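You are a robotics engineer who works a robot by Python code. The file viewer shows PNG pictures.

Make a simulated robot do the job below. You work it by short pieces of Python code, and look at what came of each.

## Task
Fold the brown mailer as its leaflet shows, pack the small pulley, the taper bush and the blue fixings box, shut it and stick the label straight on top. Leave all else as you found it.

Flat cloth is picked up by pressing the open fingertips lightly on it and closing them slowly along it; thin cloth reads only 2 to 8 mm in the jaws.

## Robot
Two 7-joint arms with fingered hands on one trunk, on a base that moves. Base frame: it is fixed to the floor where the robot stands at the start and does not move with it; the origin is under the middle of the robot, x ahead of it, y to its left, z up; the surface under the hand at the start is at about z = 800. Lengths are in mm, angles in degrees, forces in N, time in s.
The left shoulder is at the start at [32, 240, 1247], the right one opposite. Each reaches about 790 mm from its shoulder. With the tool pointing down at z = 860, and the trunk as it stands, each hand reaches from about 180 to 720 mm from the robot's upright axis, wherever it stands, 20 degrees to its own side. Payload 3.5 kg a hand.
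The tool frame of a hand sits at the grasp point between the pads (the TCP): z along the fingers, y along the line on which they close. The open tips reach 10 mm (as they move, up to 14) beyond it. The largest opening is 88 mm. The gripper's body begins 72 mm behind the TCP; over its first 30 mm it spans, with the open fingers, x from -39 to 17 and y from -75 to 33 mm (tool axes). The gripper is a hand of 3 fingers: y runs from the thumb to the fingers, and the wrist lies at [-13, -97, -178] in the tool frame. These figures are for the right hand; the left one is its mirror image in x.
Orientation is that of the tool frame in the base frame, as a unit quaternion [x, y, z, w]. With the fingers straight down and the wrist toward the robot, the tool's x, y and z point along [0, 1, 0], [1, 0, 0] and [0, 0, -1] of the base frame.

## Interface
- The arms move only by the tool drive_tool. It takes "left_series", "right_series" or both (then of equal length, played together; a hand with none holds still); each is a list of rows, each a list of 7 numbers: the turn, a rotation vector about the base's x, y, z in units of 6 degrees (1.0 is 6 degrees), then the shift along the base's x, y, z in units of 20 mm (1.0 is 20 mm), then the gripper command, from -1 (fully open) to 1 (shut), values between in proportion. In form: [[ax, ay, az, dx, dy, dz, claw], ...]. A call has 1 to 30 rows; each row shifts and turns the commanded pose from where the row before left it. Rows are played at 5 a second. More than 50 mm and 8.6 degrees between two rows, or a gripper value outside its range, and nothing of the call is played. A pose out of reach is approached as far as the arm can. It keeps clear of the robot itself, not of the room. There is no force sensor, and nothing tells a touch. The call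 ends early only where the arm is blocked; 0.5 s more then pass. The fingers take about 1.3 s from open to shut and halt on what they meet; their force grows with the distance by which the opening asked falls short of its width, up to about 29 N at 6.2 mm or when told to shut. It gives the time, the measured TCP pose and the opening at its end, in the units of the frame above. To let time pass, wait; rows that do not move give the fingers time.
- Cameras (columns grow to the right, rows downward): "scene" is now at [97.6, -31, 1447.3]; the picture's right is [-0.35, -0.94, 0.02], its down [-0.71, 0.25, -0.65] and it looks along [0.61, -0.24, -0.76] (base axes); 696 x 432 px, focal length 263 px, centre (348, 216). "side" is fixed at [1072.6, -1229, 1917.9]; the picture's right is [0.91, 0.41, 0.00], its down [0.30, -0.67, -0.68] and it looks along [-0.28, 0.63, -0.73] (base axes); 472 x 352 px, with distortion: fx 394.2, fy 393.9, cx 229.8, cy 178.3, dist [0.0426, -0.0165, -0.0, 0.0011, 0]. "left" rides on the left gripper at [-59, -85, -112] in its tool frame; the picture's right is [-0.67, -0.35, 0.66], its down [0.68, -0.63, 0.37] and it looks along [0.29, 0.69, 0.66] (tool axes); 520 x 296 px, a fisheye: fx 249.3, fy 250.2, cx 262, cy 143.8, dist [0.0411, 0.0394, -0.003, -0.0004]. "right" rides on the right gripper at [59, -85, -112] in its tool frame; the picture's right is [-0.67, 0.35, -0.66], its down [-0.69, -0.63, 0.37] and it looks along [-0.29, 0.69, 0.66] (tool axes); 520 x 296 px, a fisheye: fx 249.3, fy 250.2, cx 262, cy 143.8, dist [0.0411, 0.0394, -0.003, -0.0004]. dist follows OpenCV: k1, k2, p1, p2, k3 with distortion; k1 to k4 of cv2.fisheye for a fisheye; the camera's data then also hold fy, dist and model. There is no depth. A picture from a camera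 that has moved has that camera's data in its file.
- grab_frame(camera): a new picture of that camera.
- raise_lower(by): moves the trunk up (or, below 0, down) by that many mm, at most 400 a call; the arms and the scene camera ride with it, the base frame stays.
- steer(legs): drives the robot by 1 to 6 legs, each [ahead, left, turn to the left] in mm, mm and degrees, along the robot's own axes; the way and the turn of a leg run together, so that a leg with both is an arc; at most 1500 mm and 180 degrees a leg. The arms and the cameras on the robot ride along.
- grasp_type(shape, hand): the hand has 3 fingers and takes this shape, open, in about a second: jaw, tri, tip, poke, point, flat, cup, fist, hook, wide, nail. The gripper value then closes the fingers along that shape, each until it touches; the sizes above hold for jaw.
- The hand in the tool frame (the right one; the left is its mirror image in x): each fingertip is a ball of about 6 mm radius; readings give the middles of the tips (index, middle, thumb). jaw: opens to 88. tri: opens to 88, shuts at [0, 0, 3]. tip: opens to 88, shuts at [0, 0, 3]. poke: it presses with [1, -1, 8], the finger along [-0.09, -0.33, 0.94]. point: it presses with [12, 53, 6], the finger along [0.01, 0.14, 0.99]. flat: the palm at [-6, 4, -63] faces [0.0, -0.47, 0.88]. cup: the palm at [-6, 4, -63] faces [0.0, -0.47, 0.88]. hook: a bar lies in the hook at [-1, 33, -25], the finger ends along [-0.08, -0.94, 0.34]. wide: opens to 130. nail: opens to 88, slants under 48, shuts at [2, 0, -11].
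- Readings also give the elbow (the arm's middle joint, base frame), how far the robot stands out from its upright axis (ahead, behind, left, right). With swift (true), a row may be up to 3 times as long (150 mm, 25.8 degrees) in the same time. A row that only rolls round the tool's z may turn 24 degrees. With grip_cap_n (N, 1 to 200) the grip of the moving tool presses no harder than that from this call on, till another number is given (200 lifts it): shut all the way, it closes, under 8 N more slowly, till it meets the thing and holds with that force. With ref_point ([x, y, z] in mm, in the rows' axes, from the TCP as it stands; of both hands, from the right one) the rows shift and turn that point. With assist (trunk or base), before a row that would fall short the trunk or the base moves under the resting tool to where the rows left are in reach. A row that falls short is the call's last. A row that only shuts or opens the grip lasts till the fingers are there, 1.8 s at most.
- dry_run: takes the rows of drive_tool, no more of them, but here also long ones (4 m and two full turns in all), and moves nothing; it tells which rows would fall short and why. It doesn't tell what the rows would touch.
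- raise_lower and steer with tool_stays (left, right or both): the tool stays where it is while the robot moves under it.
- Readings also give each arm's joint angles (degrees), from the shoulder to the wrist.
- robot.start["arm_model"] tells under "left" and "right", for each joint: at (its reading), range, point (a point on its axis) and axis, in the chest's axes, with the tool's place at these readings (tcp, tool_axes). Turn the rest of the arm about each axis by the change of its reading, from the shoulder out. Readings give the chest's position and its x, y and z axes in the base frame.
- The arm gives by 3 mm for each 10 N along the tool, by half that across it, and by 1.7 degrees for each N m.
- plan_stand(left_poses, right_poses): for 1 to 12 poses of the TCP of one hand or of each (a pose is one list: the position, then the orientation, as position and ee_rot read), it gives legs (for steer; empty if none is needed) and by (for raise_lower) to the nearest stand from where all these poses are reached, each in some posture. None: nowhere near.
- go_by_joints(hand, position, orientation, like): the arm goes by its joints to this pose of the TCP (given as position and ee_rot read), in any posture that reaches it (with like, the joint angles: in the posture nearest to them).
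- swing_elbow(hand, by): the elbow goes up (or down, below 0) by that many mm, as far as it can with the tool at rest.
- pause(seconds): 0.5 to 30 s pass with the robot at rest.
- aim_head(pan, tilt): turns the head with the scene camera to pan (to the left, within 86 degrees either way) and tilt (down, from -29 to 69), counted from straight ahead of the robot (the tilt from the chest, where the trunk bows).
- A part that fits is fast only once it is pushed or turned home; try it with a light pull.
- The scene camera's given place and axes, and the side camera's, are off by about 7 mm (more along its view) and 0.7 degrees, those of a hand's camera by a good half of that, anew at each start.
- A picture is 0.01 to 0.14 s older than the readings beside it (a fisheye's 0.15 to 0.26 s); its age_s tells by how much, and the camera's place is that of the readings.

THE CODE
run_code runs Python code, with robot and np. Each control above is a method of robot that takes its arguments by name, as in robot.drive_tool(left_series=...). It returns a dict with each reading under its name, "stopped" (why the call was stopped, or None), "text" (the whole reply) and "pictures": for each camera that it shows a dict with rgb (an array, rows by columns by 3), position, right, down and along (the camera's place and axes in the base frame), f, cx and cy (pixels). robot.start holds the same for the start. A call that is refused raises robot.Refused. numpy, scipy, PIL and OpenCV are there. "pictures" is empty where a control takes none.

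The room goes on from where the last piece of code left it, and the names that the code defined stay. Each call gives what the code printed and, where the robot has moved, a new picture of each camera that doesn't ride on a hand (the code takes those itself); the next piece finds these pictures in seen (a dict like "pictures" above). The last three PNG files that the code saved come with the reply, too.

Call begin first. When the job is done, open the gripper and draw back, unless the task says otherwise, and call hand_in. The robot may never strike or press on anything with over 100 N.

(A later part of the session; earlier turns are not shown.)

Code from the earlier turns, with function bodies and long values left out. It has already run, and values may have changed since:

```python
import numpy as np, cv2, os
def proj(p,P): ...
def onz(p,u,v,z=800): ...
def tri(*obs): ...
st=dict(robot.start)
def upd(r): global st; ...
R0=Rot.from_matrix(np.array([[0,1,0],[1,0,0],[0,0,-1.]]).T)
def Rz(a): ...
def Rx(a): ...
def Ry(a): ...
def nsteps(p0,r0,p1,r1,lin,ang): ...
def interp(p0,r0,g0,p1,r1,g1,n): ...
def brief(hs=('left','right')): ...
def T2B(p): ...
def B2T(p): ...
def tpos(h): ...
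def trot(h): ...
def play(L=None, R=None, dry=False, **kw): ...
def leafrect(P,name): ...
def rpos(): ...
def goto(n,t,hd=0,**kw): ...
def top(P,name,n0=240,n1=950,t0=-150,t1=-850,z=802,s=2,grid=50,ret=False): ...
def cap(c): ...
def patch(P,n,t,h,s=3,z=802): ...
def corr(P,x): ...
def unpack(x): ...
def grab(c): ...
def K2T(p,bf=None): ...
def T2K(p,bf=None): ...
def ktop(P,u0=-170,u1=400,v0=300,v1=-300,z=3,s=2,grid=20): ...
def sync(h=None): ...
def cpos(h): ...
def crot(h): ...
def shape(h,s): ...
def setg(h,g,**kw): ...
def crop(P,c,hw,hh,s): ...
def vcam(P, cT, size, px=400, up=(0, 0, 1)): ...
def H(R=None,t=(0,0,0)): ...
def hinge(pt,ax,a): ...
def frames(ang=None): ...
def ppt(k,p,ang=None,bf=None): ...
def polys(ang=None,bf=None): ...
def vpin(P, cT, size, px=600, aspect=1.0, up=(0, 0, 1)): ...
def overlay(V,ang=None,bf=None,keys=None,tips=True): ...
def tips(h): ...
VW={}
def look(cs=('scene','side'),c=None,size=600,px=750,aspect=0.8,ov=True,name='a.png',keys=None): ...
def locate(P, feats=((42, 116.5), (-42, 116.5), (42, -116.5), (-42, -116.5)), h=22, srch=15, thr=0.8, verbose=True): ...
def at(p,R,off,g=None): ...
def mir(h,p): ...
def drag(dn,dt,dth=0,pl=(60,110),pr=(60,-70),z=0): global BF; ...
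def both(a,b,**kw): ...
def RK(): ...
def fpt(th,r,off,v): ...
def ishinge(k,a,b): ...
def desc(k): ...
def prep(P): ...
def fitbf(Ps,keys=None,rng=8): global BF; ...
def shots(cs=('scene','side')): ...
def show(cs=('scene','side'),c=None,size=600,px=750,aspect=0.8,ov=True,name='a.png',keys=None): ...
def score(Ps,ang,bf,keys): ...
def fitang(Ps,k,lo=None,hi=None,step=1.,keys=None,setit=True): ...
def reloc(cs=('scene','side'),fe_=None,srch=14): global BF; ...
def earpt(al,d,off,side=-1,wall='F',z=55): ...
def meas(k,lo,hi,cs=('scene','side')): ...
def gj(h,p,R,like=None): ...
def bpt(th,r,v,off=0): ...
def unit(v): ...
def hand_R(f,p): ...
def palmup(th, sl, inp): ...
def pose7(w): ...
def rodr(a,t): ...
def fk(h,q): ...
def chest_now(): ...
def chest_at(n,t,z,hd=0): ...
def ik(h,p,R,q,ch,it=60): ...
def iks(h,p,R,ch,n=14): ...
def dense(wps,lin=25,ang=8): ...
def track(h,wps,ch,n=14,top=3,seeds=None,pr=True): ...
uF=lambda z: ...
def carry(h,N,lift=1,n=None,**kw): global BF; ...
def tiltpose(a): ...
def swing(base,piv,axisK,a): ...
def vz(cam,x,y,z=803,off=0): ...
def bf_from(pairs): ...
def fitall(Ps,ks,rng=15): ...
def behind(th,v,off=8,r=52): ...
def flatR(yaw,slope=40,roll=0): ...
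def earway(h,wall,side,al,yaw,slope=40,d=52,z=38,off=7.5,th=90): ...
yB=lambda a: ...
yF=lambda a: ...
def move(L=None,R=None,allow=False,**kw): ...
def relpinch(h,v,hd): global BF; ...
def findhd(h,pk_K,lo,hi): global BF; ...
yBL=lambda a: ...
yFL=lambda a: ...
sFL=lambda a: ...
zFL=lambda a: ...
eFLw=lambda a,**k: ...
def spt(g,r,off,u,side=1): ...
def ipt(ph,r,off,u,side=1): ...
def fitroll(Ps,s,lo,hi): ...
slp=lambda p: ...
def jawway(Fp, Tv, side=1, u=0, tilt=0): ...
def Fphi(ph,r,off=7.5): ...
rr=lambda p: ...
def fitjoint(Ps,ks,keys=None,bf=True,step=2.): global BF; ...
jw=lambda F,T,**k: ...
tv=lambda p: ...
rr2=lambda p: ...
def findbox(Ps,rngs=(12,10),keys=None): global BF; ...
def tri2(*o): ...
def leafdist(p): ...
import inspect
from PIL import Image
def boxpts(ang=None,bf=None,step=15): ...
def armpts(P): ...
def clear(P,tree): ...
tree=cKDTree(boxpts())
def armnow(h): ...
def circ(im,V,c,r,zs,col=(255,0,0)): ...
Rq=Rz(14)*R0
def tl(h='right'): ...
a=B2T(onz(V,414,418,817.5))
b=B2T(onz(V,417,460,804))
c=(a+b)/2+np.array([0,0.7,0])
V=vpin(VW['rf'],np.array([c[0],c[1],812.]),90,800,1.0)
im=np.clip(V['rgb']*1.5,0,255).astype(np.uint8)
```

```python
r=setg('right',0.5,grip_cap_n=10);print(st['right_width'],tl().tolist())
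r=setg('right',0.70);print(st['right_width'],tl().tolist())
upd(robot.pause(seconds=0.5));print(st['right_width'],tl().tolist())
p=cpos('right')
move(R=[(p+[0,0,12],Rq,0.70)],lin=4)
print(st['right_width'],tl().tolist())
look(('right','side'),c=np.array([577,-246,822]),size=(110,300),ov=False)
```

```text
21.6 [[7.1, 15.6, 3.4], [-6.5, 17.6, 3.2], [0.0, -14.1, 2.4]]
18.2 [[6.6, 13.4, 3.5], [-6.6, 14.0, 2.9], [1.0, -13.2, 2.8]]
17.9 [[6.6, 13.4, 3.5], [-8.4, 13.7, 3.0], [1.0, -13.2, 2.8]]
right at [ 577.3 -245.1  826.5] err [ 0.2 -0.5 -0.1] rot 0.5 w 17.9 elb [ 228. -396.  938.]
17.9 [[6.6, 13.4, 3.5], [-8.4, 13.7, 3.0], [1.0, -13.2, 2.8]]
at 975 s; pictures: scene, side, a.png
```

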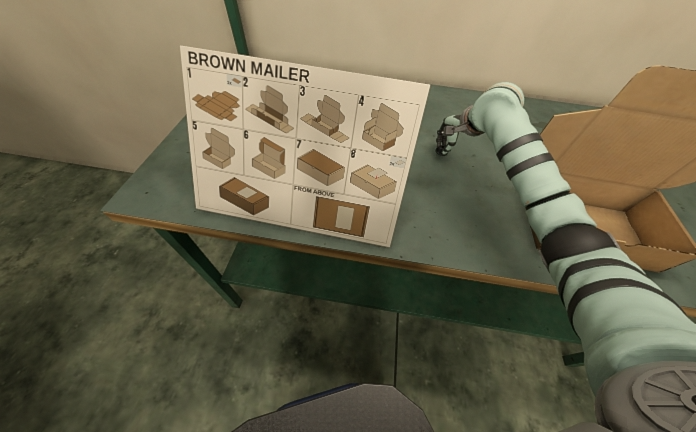

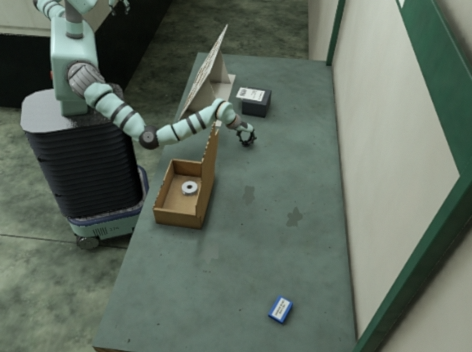

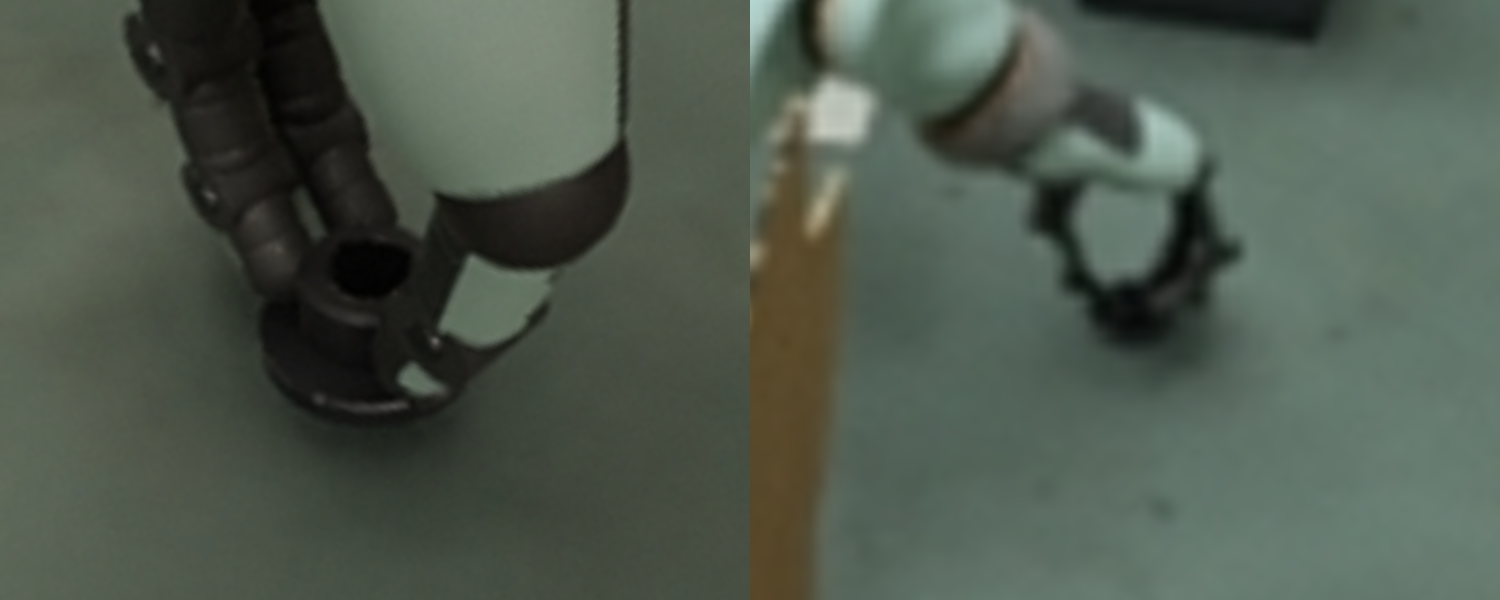

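```python
upd(robot.pause(seconds=2));print(st['right_width'],tl().tolist())
assert st['right_width']>16.5
move(R=[([555,-270,925],Rq,0.70)],lin=15)
print(st['right_width'],tl().tolist())
assert st['right_width']>16.5
c=rpos();h=tpos('right')
goto(c[0]+(390-h[0]),c[1]-20,c[2]);sync()
print(st['right_width'],tpos('right'))
c=rpos();h=tpos('right');tg=K2T([10,-2,0])
goto(c[0],c[1]+tg[1]-h[1],c[2]);sync()
print(st['right_width'],tpos('right'),tl().tolist())
look(('scene','right'),size=(400,400))
```

```text
16.8 [[6.6, 13.4, 3.5], [-8.4, 13.7, 3.0], [0.3, -12.4, 2.0]]
right at [ 555.6 -271.9  925.1] err [ 0.6 -1.9  0.1] rot 0.3 w 17.1 elb [ 238. -425.  976.]
17.1 [[6.6, 13.4, 3.5], [-8.4, 13.7, 3.0], [0.3, -12.4, 2.0]]
robot [-367.45 -136.04   23.8 ]
17.1 [ 385.01 -296.68  926.2 ]
robot [-367.94 -406.36   24.  ]
17.1 [ 386.78 -574.24  924.  ] [[6.6, 13.4, 3.5], [-8.4, 13.7, 3.0], [0.3, -12.4, 2.0]]
at 983 s; pictures: scene, side, a.png
```

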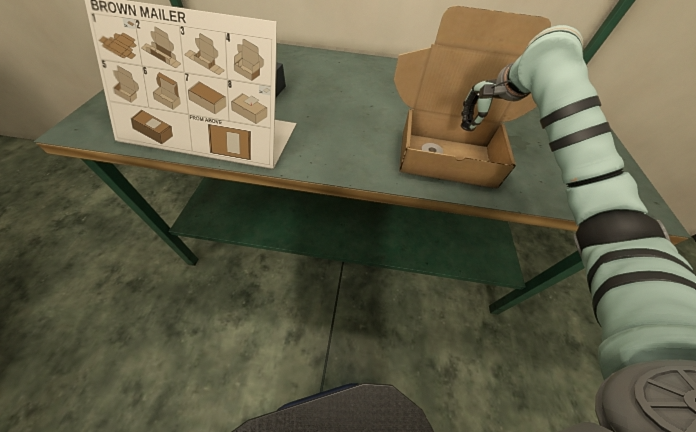

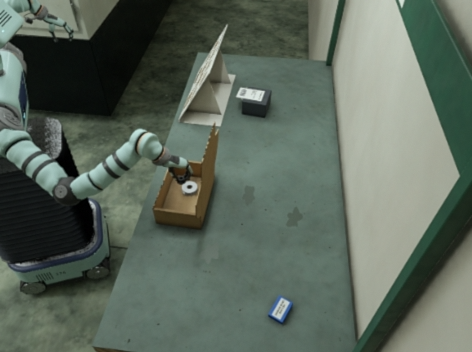

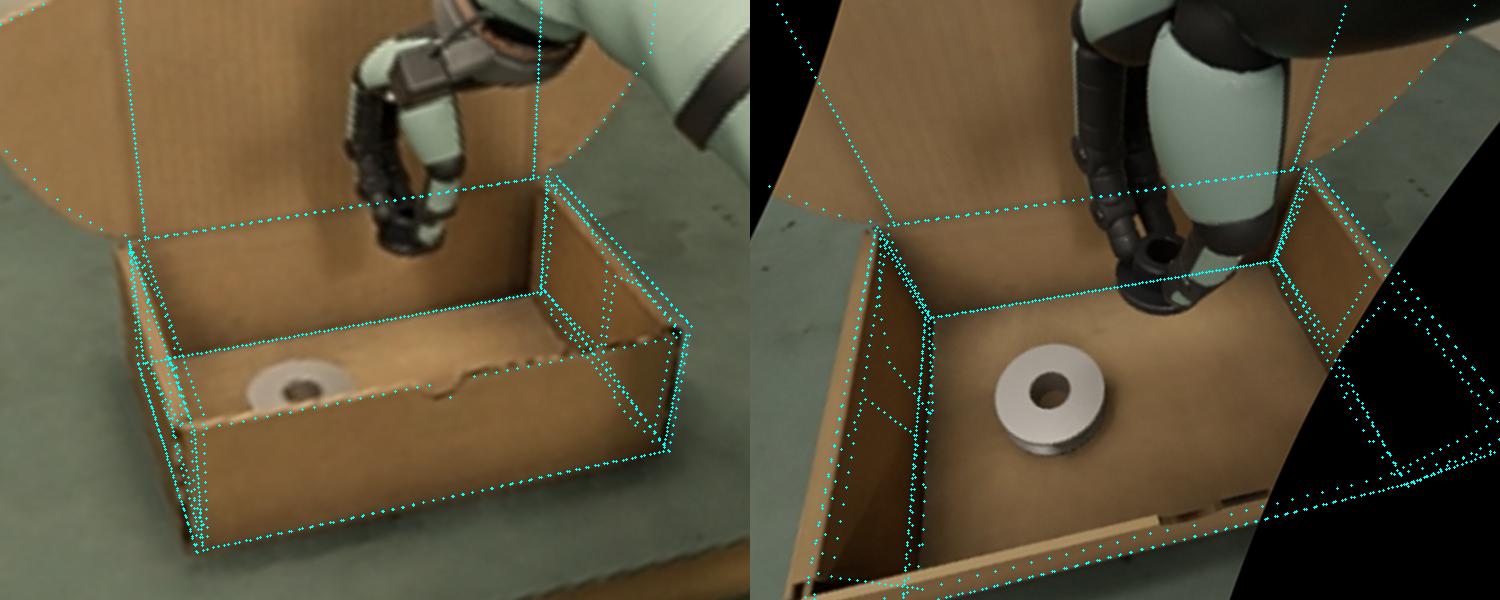

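```python
p=K2T([12,0,0]);Rq=Rz(10)*R0
move(R=[([p[0],p[1],850],Rq,0.70)],lin=18,free=True)
move(R=[([p[0],p[1],825],Rq,0.70)],lin=10,free=True)
move(R=[([p[0],p[1],817],Rq,0.70)],lin=4)
print(st['right_width'],tips('right'))
setg('right',0.2);print(st['right_width'])
move(R=[([p[0],p[1],840],Rq,0.2)],lin=10)
move(R=[([p[0]-20,p[1],940],Rq,0.2)],lin=25)
upd(robot.aim_head(pan=-45,tilt=30))
look(('scene','right'),size=(900,400))
```

```text
right at [ 409.8 -568.4  850.6] err [1.3 1.1 0.6] rot 0.2 w 17.1 elb [  63. -703.  950.]
right at [ 408.7 -568.4  824.9] err [ 0.2  1.1 -0.1] rot 0.3 w 17.1 elb [  54. -705.  940.]
right at [ 407.6 -568.7  817.5] err [-0.9  0.8  0.5] rot 0.3 w 17.1 elb [  53. -707.  937.]
17.1 [[ 419.65 -559.84  814.04]
 [ 422.54 -574.56  814.57]
 [ 395.32 -570.5   815.45]]
34.9
right at [ 407.1 -568.9  840.2] err [-1.4  0.5  0.2] rot 0.3 w 35.4 elb [  56. -704.  940.]
right at [ 387.5 -571.1  939.6] err [-1.  -1.7 -0.4] rot 0.3 w 35.4 elb [  69. -719.  981.]
at 991 s; pictures: scene, side, a.png
```

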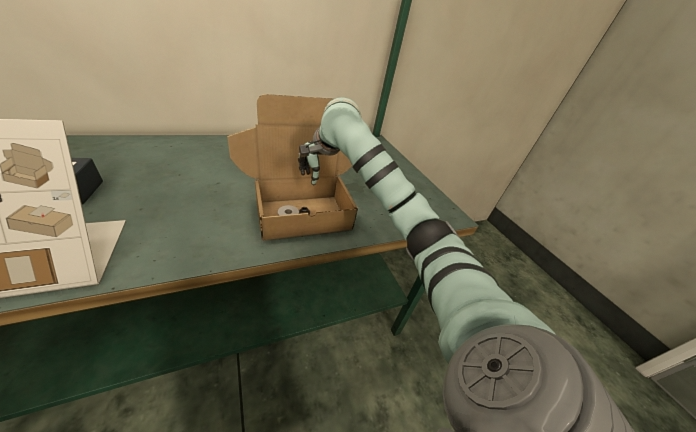

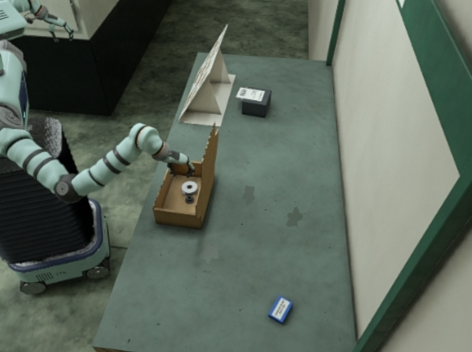

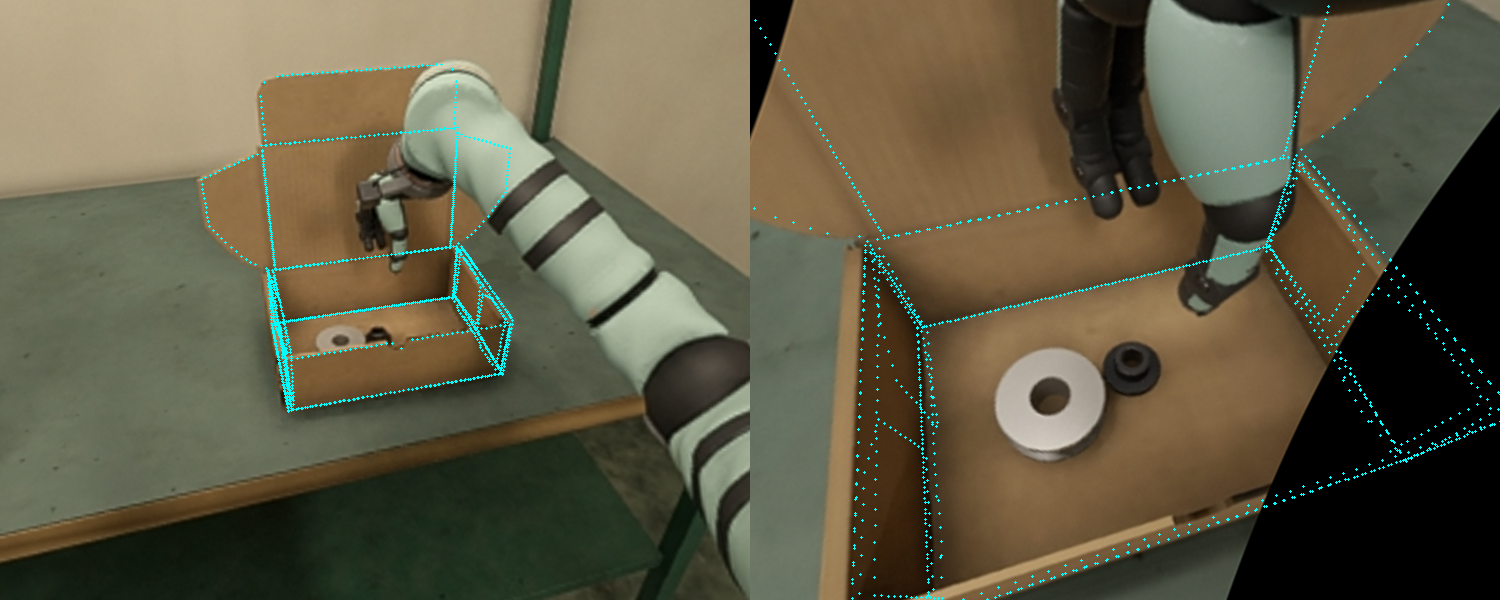

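```python
P=VW['scene0']
for u,v in ((489,219),(560,290),(640,368)): print(B2T(onz(P,u,v,0)).round(0))
print([l for l in st.keys()])
print(st.get('stands out (ahead, behind, left, right)'),[ (k,st[k]) for k in st if 'stands' in k])
S=grab('side')
top(S,'a.png',n0=680,n1=860,t0=-850,t1=-1030,z=818,s=4,grid=20)
```

```text
[  992. -2437.     0.]
[  239. -2363.     0.]
[ -271. -2326.     0.]
['stopped', 'text', 'time_s', 'left_position', 'left_ee_rot', 'left_width', 'left_shape', 'left_fingertips', 'left_joint angles', 'left_elbow', 'right_position', 'right_ee_rot', 'right_width', 'right_shape', 'right_fingertips', 'right_joint angles', 'right_elbow', 'trunk travel left (down, up)', 'robot x, y, heading', 'stands out', 'chest position', 'chest axes', 'head pan, tilt', 'pictures', 'arm_model', "left joints allow a turn about the tool's z of", "right joints allow a turn about the tool's z of", 'right hand out of reach, approached as far as the arm can', 'left hand out of reach, approached as far as the arm can']
None [('stands out', [676.0, 235.0, 578.0, 533.0])]
at 991 s; pictures: a.png
```

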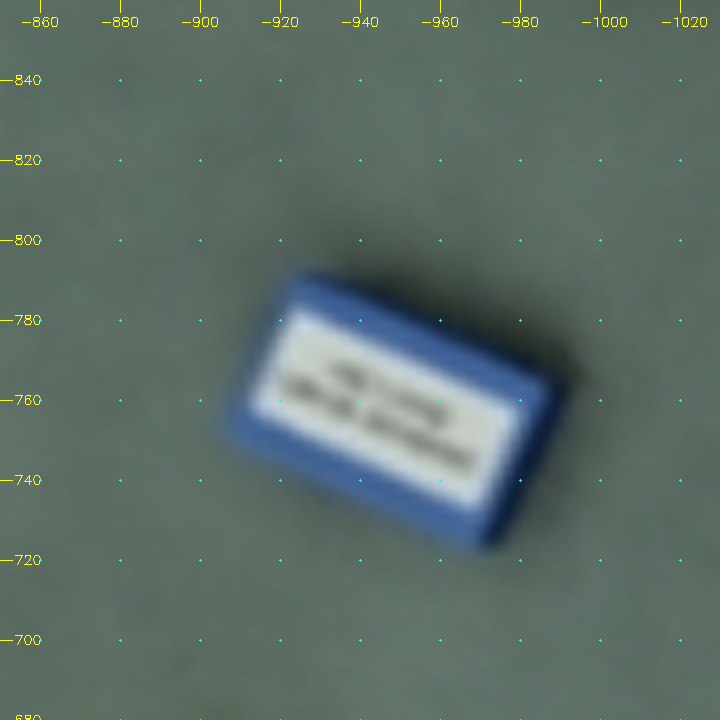

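```python
c=rpos()
goto(c[0]-60,c[1],0);sync()
goto(-430,-720,0);sync()
print(tpos('right'),tpos('left'),st['left_joint angles'])
ch=chest_now();c=rpos()
pl=np.array([c[0]+330,c[1]+330,1000])
S=iks('left',pl,R0,ch,20)
for m,q,e,w in S[:8]: print(round(m),q.round(0),e.round(0))
BLU=np.array([758,-946,810.])
q0=np.array(st['right_joint angles'])
for stand in [(-5,-720,0),(-5,-780,0),(-20,-680,-8)]:
    ch2=chest_at(stand[0],stand[1],1085,stand[2]);o=[]
    for z in (920,812):
        q,e,P=ik('right',[758,-946,z],Rz(-23)*R0,q0,ch2);o.append((round(e),q.round(0),P[3].round(0),clear(P,tree)))
    print(stand,o)
```

```text
robot [-429.29 -406.66   -0.6 ]
robot [-425.72 -720.47   -0.8 ]
[  191.95 -1183.86   939.7 ] [-151.58 -309.91 1037.5 ] [-50.8, 67.3, 94.3, 139.9, 130.6, -94.8, 50.0]
(-5, -720, 0) [(0, array([ 87.,  27., -28.,  40.,  51., -91.,  68.]), array([ 390., -989., 1045.]), (220, 834)), (0, array([ 80.,  22., -29.,  31.,  41., -74.,  64.]), array([ 382., -973., 1004.]), (201, 833))]
(-5, -780, 0) [(0, array([ 91.,  21., -32.,  34.,  50., -90.,  73.]), array([  394., -1009.,  1057.]), (232, 836)), (0, array([ 86.,  15., -33.,  22.,  40., -71.,  68.]), array([ 386., -987., 1021.]), (208, 837))]
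(-20, -680, -8) [(21, array([104.,  19., -88.,  12., 100., -61.,  53.]), array([ 348., -924., 1094.]), (195, 799)), (30, array([ 94.,  16., -90.,  12.,  92., -49.,  56.]), array([ 343., -925., 1039.]), (174, 800))]
at 996 s; pictures: scene, side
```

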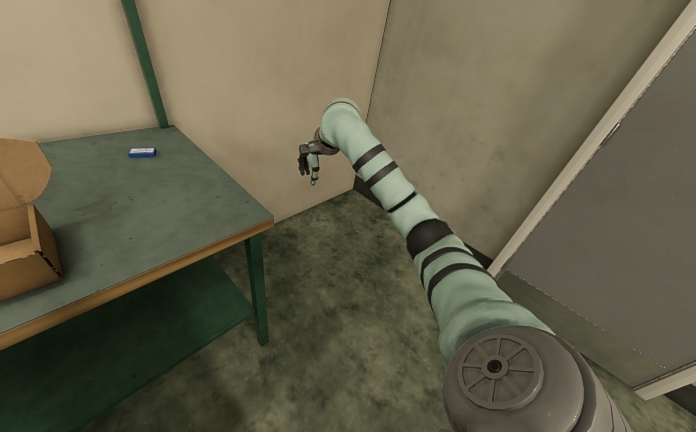

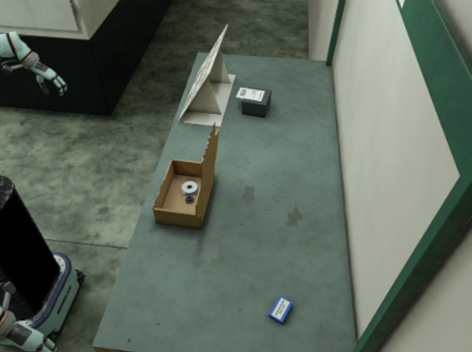

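```python
print(ch)
for stand in [(-5,-720,0,1085),(-5,-720,0,1020),(-30,-720,12,1085),(-45,-700,25,1085),(-45,-760,25,1085),(-30,-720,12,1040)]:
    ch2=chest_at(stand[0],stand[1],stand[3],stand[2]);o=[]
    for z in (920,812):
        q,e,P=ik('right',[758,-946,z],Rz(-23)*Ry(-4)*R0,q0,ch2);o.append((round(e),q.round(0).tolist(),P[3].round(0).tolist(),clear(P,tree)[0]))
    print(stand,o)
for d in ([330,330,1000],[400,330,1000],[420,300,980]):
    pl=np.array([c[0]+d[0],c[1]+d[1],d[2]])
    q,e,P=ik('left',pl,R0,[25,50,10,125,90,-110,70],ch);print(d,q.round(0),round(e),(P[3]-[c[0],c[1],0]).round(0))
```

```text
(array([-387.61, -722.66, 1085.4 ]), array([[ 0.98,  0.01,  0.22],
       [-0.01,  1.  , -0.  ],
       [-0.22,  0.  ,  0.98]]))
(-5, -720, 0, 1085) [(0, [83.0, 28.0, -28.0, 47.0, 48.0, -91.0, 71.0], [385.0, -1000.0, 1028.0], 218), (0, [76.0, 23.0, -29.0, 39.0, 37.0, -75.0, 68.0], [374.0, -986.0, 985.0], 202)]
(-5, -720, 0, 1020) [(0, [90.0, 34.0, -26.0, 57.0, 57.0, -106.0, 78.0], [408.0, -1017.0, 979.0], 223), (0, [79.0, 31.0, -26.0, 58.0, 46.0, -94.0, 76.0], [392.0, -1019.0, 919.0], 217)]
(-30, -720, 12, 1085) [(0, [71.0, 42.0, -18.0, 59.0, 50.0, -98.0, 73.0], [394.0, -1006.0, 1004.0], 218), (0, [64.0, 37.0, -18.0, 53.0, 39.0, -82.0, 70.0], [378.0, -996.0, 958.0], 207)]
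(-45, -700, 25, 1085) [(0, [53.0, 59.0, -3.0, 69.0, 56.0, -101.0, 73.0], [398.0, -1001.0, 990.0], 216), (0, [45.0, 52.0, -3.0, 65.0, 45.0, -85.0, 70.0], [379.0, -994.0, 942.0], 206)]
(-45, -760, 25, 1085) [(0, [58.0, 54.0, -8.0, 70.0, 55.0, -106.0, 80.0], [410.0, -1030.0, 987.0], 229), (0, [50.0, 48.0, -8.0, 66.0, 42.0, -90.0, 77.0], [390.0, -1024.0, 940.0], 219)]
(-30, -720, 12, 1040) [(0, [76.0, 46.0, -17.0, 65.0, 57.0, -108.0, 77.0], [410.0, -1014.0, 972.0], 221), (0, [66.0, 42.0, -16.0, 64.0, 46.0, -94.0, 74.0], [391.0, -1013.0, 916.0], 215)]
[330, 330, 1000] [-64.  90.  93. 142. 114. -79.  68.] 31 [  30.  527. 1169.]
[400, 330, 1000] [  21.   75.   26.  139.  118. -123.   89.] 0 [ 153.  527. 1016.]
[420, 300, 980] [  30.   74.   11.  139.  111. -123.   94.] 0 [ 184.  517. 1011.]
at 996 s; pictures: none, as the robot has not moved
```

```python
goto(-426,-720,15);sync()
shape('right','jaw');sync()
c=rpos();D=np.array([c[0]+35,c[1]+720,0])
Rb=Rz(-23)*R0
move(R=[(np.array([700,-945,925])+D,Rz(-23)*Ry(-4)*R0,-1)],free=True)
print(st['right_joint angles'],B2T(st['right_elbow'])-D,tpos('left')-D)
goto(-38,-720,15);sync()
upd(robot.aim_head(pan=-25,tilt=38))
VW['ba']=grab('right')
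move(R=[([755,-945,880],Rz(-23)*Ry(-2)*R0,-1)],free=True,lin=20)
VW['bb']=grab('right')
ims=[]
for k in ['ba','bb']:
    V=vpin(VW[k],BLU,160,750,1.0);VW[k+'v']=V;ims.append(V['rgb'])
Image.fromarray(np.hstack(ims)).save('a.png')
```

```text
robot [-425.83 -724.4    14.6 ]
right at [ 310.5 -950.5  925.9] err [ 1.4 -1.1  0.9] rot 0.2 w 80.8 elb [  -22. -1047.   974.]
[58.4, 49.1, -11.1, 82.5, 60.2, -114.9, 85.8] [  369.22 -1042.2    973.6 ] [ 119.24 -243.85 1037.5 ]
robot [ -34.18 -717.24   13.7 ]
right at [ 756.3 -944.4  879.6] err [ 1.3  0.6 -0.4] rot 0.2 w 80.8 elb [  392. -1011.   986.]
at 1010 s; pictures: scene, side, a.png
```

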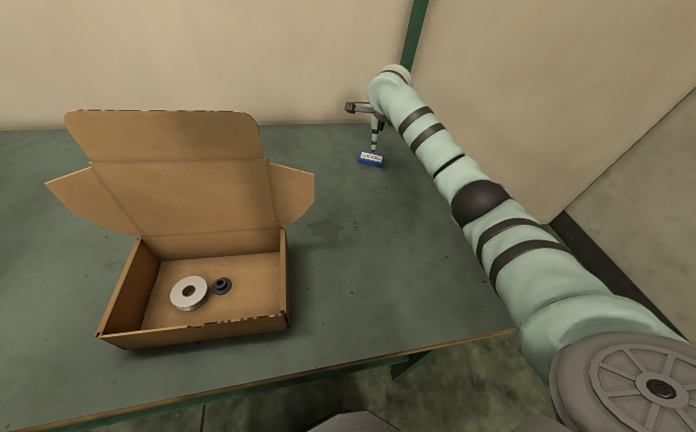

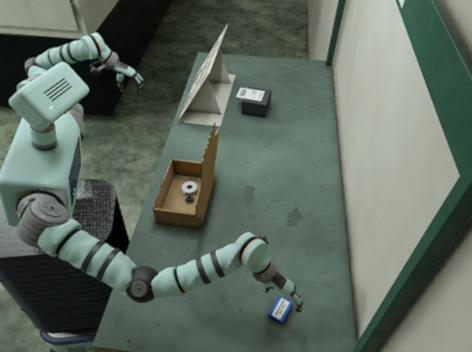

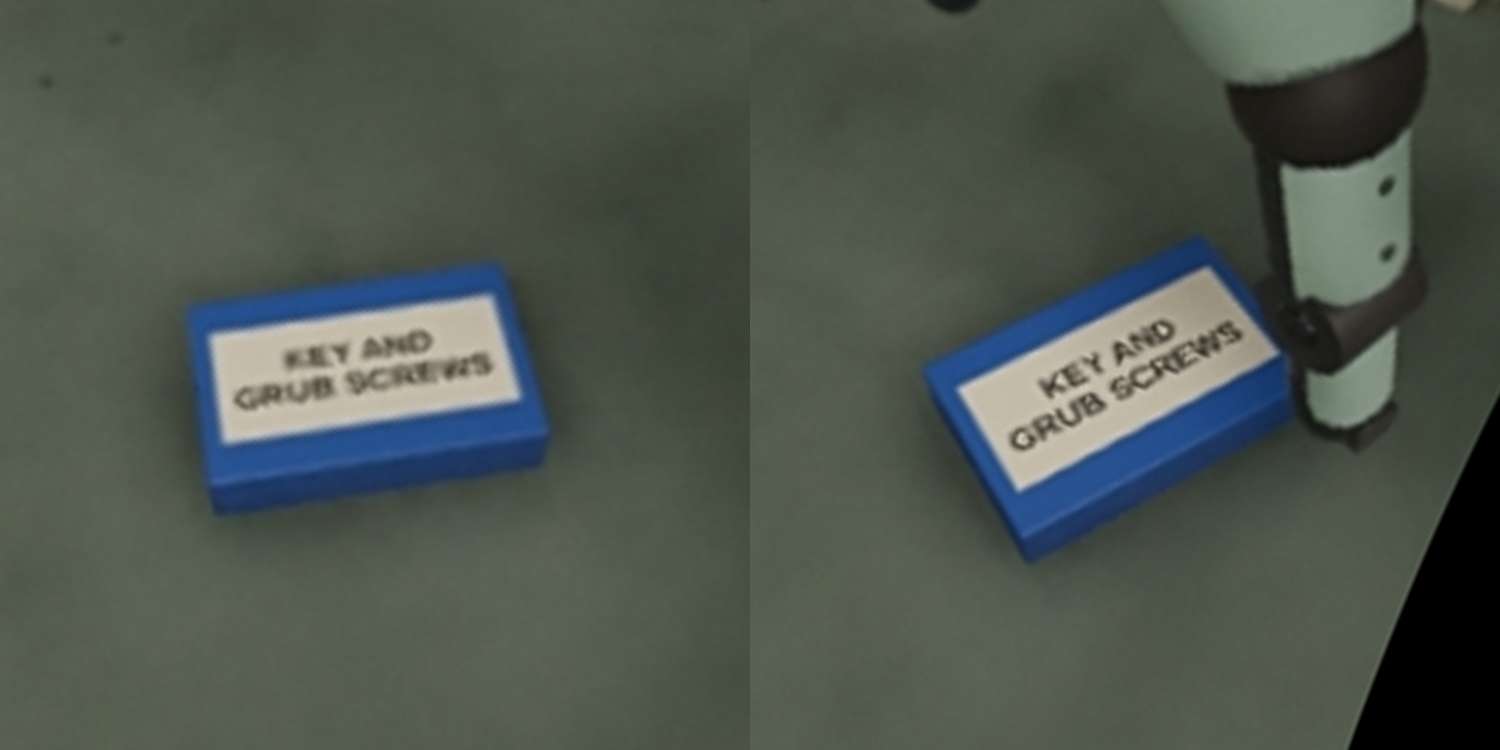

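```python
A,Bv=VW['bav'],VW['bbv']
for a,b in (((187,305),(923-750,367)),((497,262),(1198-750,235)),((210,487),(1023-750,538)),((215,516),(1030-750,564)),((208,334),(958-750,388)),((493,294),(1211-750,265)),((223,443),(1017-750,491)),((520,399),(1277-750,352))):
    X,res=tri((A,*a),(Bv,*b));print(B2T(X).round(1),res)
for z in (813,815):
    C=np.array([B2T(onz(Bv,u-750,v,z)) for u,v in ((958,388),(1211,265),(1277,352),(1017,491))]);d=C[1]-C[0]+C[2]-C[3]
    print(z,C.mean(0),np.degrees(np.arctan2(d[1],d[0]))+90)
```

```text
[ 789.  -919.1  820.6] [0.2, 0.2]
[ 762.9 -981.5  818.2] [0.1, 0.1]
[ 750.4 -902.1  817.8] [0.0, 0.0]
[ 749.1 -901.3  808.3] [0.0, 0.0]
[ 779.3 -918.7  821.8] [0.1, 0.1]
[ 755.1 -974.3  820.6] [0.1, 0.1]
[ 757.1 -908.9  818.3] [0.1, 0.1]
[ 732.5 -964.2  818.1] [0.1, 0.1]
813 [ 758.5  -944.93  813.  ] -24.029364542935383
815 [ 757.77 -943.9   815.  ] -24.029364542935383
at 1010 s; pictures: none, as the robot has not moved
```

```python
Rb=Rz(-24)*R0
move(R=[([759,-944.5,835],Rb,-0.5)],free=True,lin=15)
move(R=[([759,-944.5,818],Rb,-0.5)],free=True,lin=8)
move(R=[([759,-944.5,811],Rb,-0.5)],lin=4)
print(tips('right'))
r=setg('right',-0.05,grip_cap_n=12);print(st['right_width'],tl().tolist())
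r=setg('right',0.2);print(st['right_width'],tl().tolist())
p=cpos('right')
move(R=[(p+[0,0,16],Rb,0.2)],lin=4)
print(st['right_width'],tl().tolist())
look(('right','side'),c=np.array([759,-945,822]),size=(150,200),ov=False)
```

```text
right at [ 758.6 -944.7  834.6] err [-0.4 -0.2 -0.4] rot 0.4 w 66.5 elb [ 391. -998.  977.]
right at [ 757.5 -944.5  818.1] err [-1.5  0.   0.1] rot 0.3 w 67.1 elb [  390. -1001.   970.]
right at [ 759.8 -944.7  811.5] err [ 0.8 -0.2  0.5] rot 0.4 w 67.1 elb [ 389. -999.  970.]
[[ 797.08 -956.04  809.01]
 [ 791.94 -968.75  808.37]
 [ 723.25 -928.69  808.91]]
45.1 [[5.3, 28.5, 3.2], [-8.9, 29.1, 4.3], [-0.0, -28.9, 3.5]]
39.7 [[5.3, 26.0, 2.6], [-8.4, 26.1, 3.1], [0.1, -26.6, 2.3]]
right at [ 760.  -944.3  828.2] err [1.  0.2 1.2] rot 0.4 w 39.6 elb [ 387. -999.  974.]
39.6 [[5.3, 26.0, 2.6], [-8.4, 26.1, 3.1], [0.4, -26.7, 3.0]]
at 1019 s; pictures: scene, side, a.png
```

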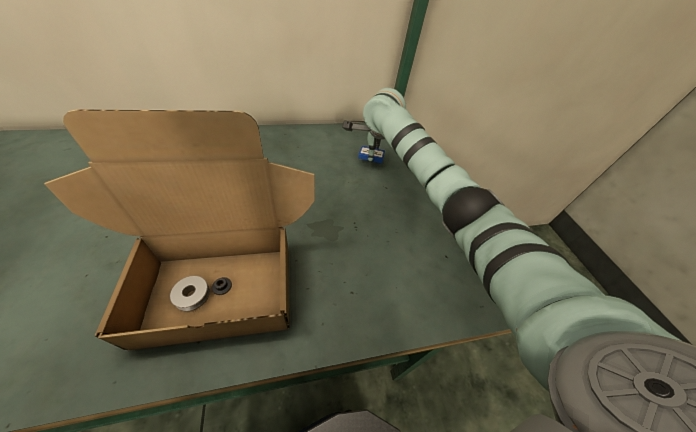

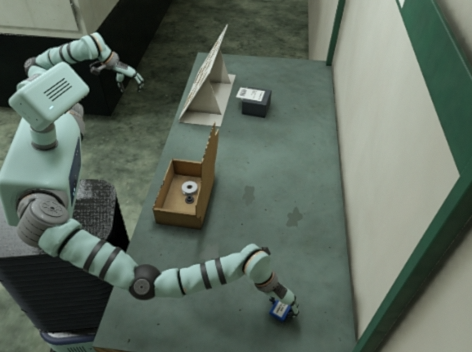

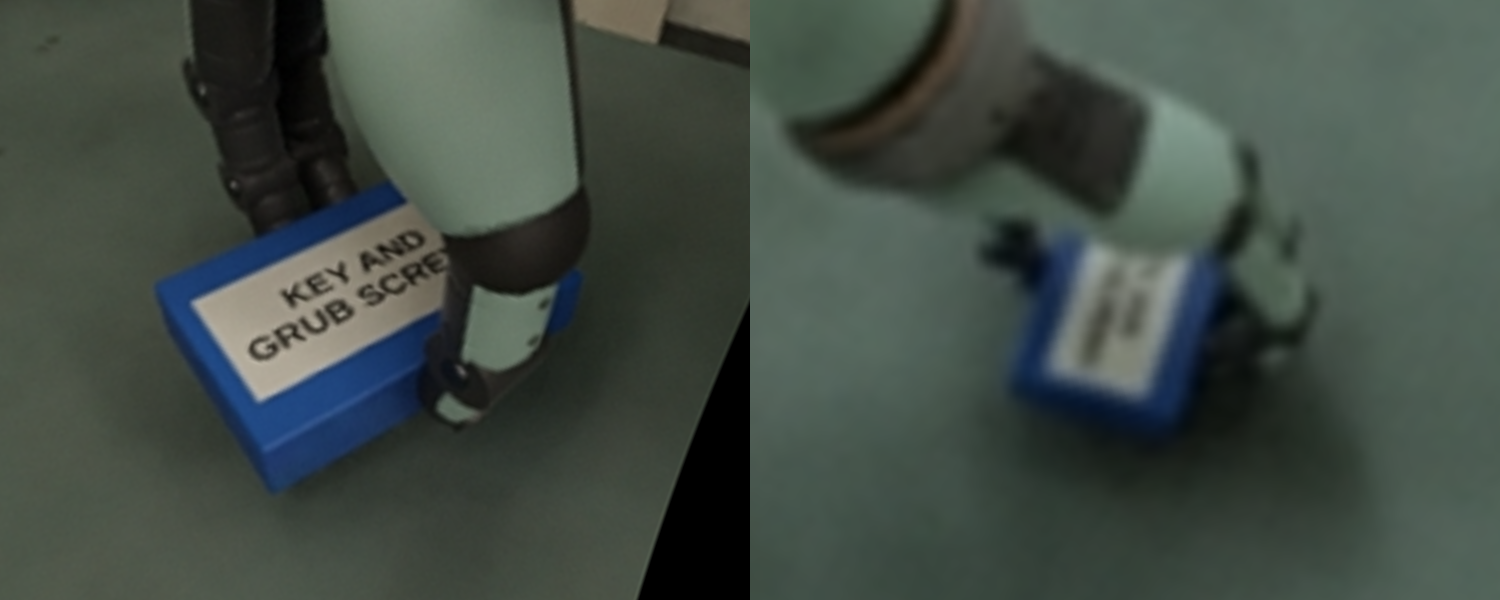

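```python
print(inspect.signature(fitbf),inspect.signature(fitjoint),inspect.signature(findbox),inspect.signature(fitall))
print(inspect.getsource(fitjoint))
move(R=[([740,-940,870],Rb,0.2),([720,-935,930],Rz(-3)*R0,0.2)],lin=15,ang=5)
print(st['right_width'])
upd(robot.aim_head(pan=0,tilt=45))
Ps=shots(('scene','side'))
show(('scene','side'),size=500)
```

```text
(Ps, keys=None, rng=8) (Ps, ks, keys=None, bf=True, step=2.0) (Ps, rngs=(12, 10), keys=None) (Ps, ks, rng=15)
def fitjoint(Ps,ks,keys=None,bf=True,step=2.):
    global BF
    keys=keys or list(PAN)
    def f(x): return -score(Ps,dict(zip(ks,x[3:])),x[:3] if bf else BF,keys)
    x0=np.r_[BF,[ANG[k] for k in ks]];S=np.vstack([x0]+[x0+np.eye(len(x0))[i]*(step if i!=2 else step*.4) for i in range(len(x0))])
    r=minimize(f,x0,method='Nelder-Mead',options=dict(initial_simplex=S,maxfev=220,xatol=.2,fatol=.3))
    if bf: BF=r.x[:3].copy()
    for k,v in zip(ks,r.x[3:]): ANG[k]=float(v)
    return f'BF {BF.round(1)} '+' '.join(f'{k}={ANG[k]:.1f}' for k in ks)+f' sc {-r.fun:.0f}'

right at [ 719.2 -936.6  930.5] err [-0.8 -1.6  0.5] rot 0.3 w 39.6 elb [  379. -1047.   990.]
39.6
at 1022 s; pictures: scene, side, a.png
```

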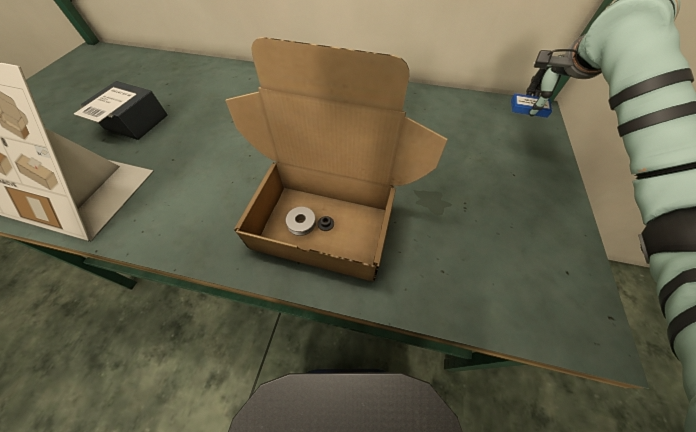

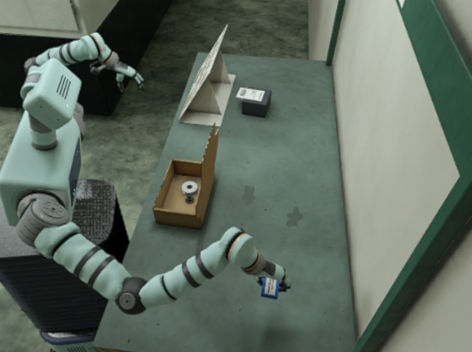

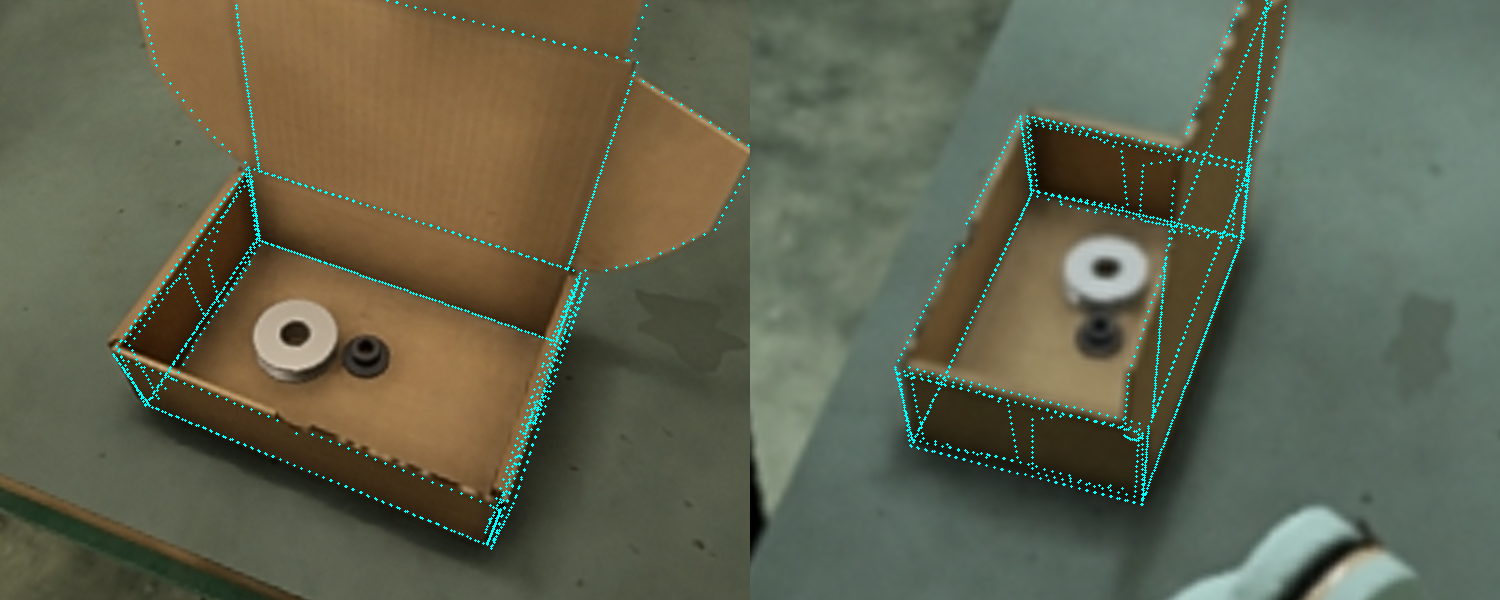

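```python
c=rpos();h=tpos('right')
goto(c[0]+(385-h[0]),c[1]+40,c[2]);sync()
print(st['right_width'],tpos('right'))
c=rpos();h=tpos('right');tg=K2T([5,-60,0])
goto(c[0],c[1]+tg[1]-h[1],c[2]);sync()
print(st['right_width'],tpos('right'),tl().tolist(),tpos('left'))
upd(robot.aim_head(pan=-25,tilt=35))
look(('scene','right'),size=(400,400))
```

```text
robot [-364.13 -680.14   13.4 ]
39.6 [ 385.95 -898.44  930.4 ]
robot [-369.4  -408.86   13.8 ]
39.5 [ 380.74 -628.73  929.6 ] [[5.3, 26.0, 2.6], [-8.8, 26.0, 2.4], [-0.1, -26.5, 1.4]] [-206.03   60.77 1038.4 ]
at 1028 s; pictures: scene, side, a.png
```

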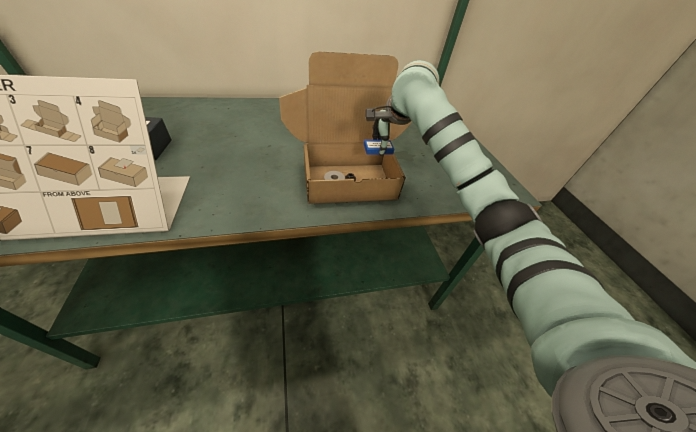

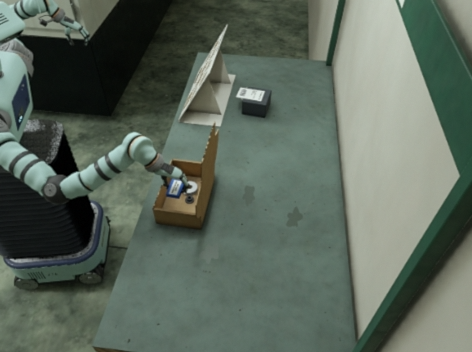

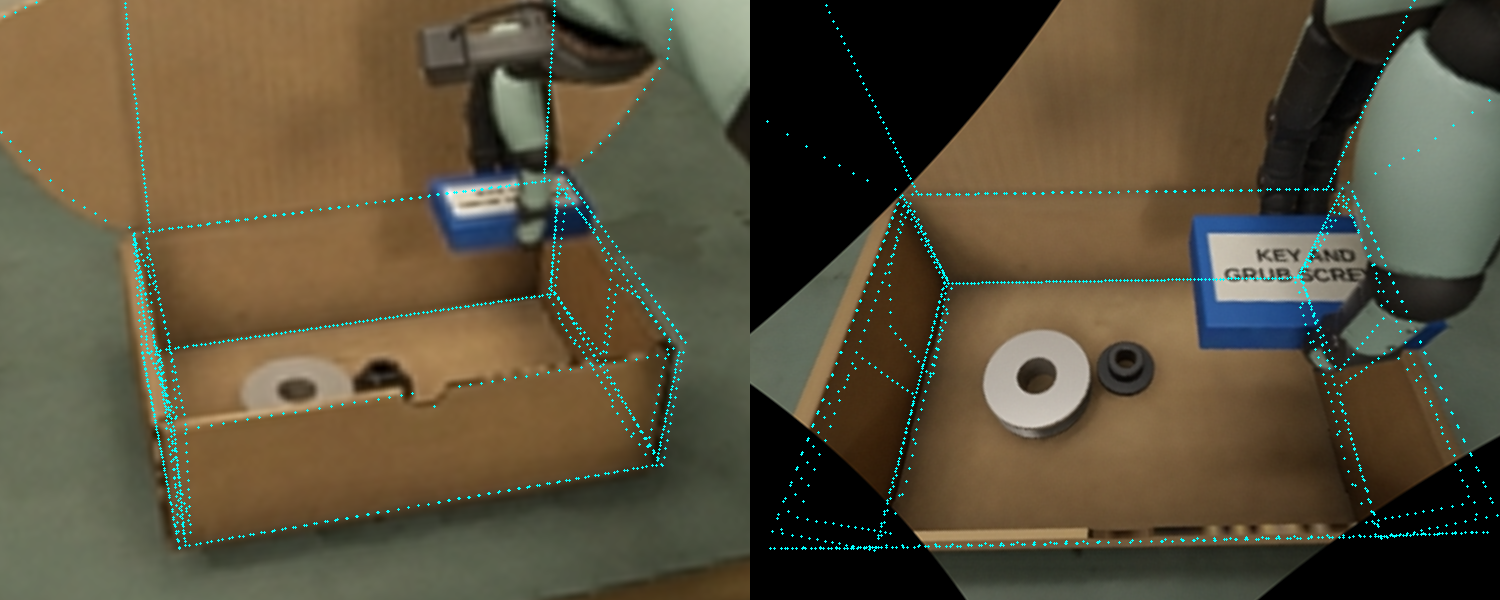

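```python
V=VW['right']
f=lambda x,y,z: T2K(vz('right',x,y,z,750)).round(1)
print('bush',f(1126,368,807),f(1154,368,807),'pul',f(1037,381,820),f(1090,381,820))
print('Rwall',f(1320,385,803.3),f(1355,510,803.3),'Lwall',f(895,510,803.3),f(945,290,803.3))
print('blue',f(1190,216,933),f(1196,327,933), T2K(tpos('right')))
```

```text
bush [10.5 -0.2  7. ] [ 10.2 -16.7   7. ] pul [-2.3 48.9 20. ] [-2.9 19.8 20. ]
Rwall [  -0.9 -113.6    3.3] [ -67.6 -113.2    3.3] Lwall [-62.9 117.    3.3] [ 71.9 120.3   3.3]
blue [  9.2 -22.3 133. ] [-35.6 -19.4 133. ] [-12.53 -58.28 131.6 ]
at 1028 s; pictures: none, as the robot has not moved
```

```python
p=K2T([0,-61.5,0]);Rq=Rz(0)*R0
move(R=[([p[0],p[1],895],Rq,0.2),([p[0],p[1],850],Rq,0.2)],lin=18,free=True)
move(R=[([p[0],p[1],823],Rq,0.2)],lin=10,free=True)
move(R=[([p[0],p[1],813.5],Rq,0.2)],lin=4)
print(st['right_width'],tips('right'))
setg('right',-0.3);print(st['right_width'])
move(R=[([p[0],p[1],840],Rq,-0.3)],lin=10)
move(R=[([p[0]-10,p[1],930],Rq,-0.3)],lin=25)
look(('scene','right'),size=(400,400),ov=False)
```

```text
right at [ 396.  -630.   849.5] err [ 1.1  0.6 -0.5] rot 0.2 w 39.5 elb [  33. -730.  963.]
right at [ 395.7 -630.3  825. ] err [0.8 0.3 2. ] rot 0.3 w 39.5 elb [  30. -727.  952.]
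right at [ 395.2 -628.6  813.9] err [0.2 2.  0.4] rot 0.2 w 39.5 elb [  23. -729.  948.]
39.5 [[ 421.14 -623.18  811.25]
 [ 421.19 -637.28  811.47]
 [ 368.46 -628.68  810.54]]
56.7
right at [ 395.6 -628.9  841. ] err [0.7 1.7 1. ] rot 0.2 w 57.3 elb [  29. -729.  956.]
right at [ 386.  -628.8  930.6] err [1.1 1.8 0.6] rot 0.3 w 57.3 elb [  41. -736.  992.]
at 1036 s; pictures: scene, side, a.png
```

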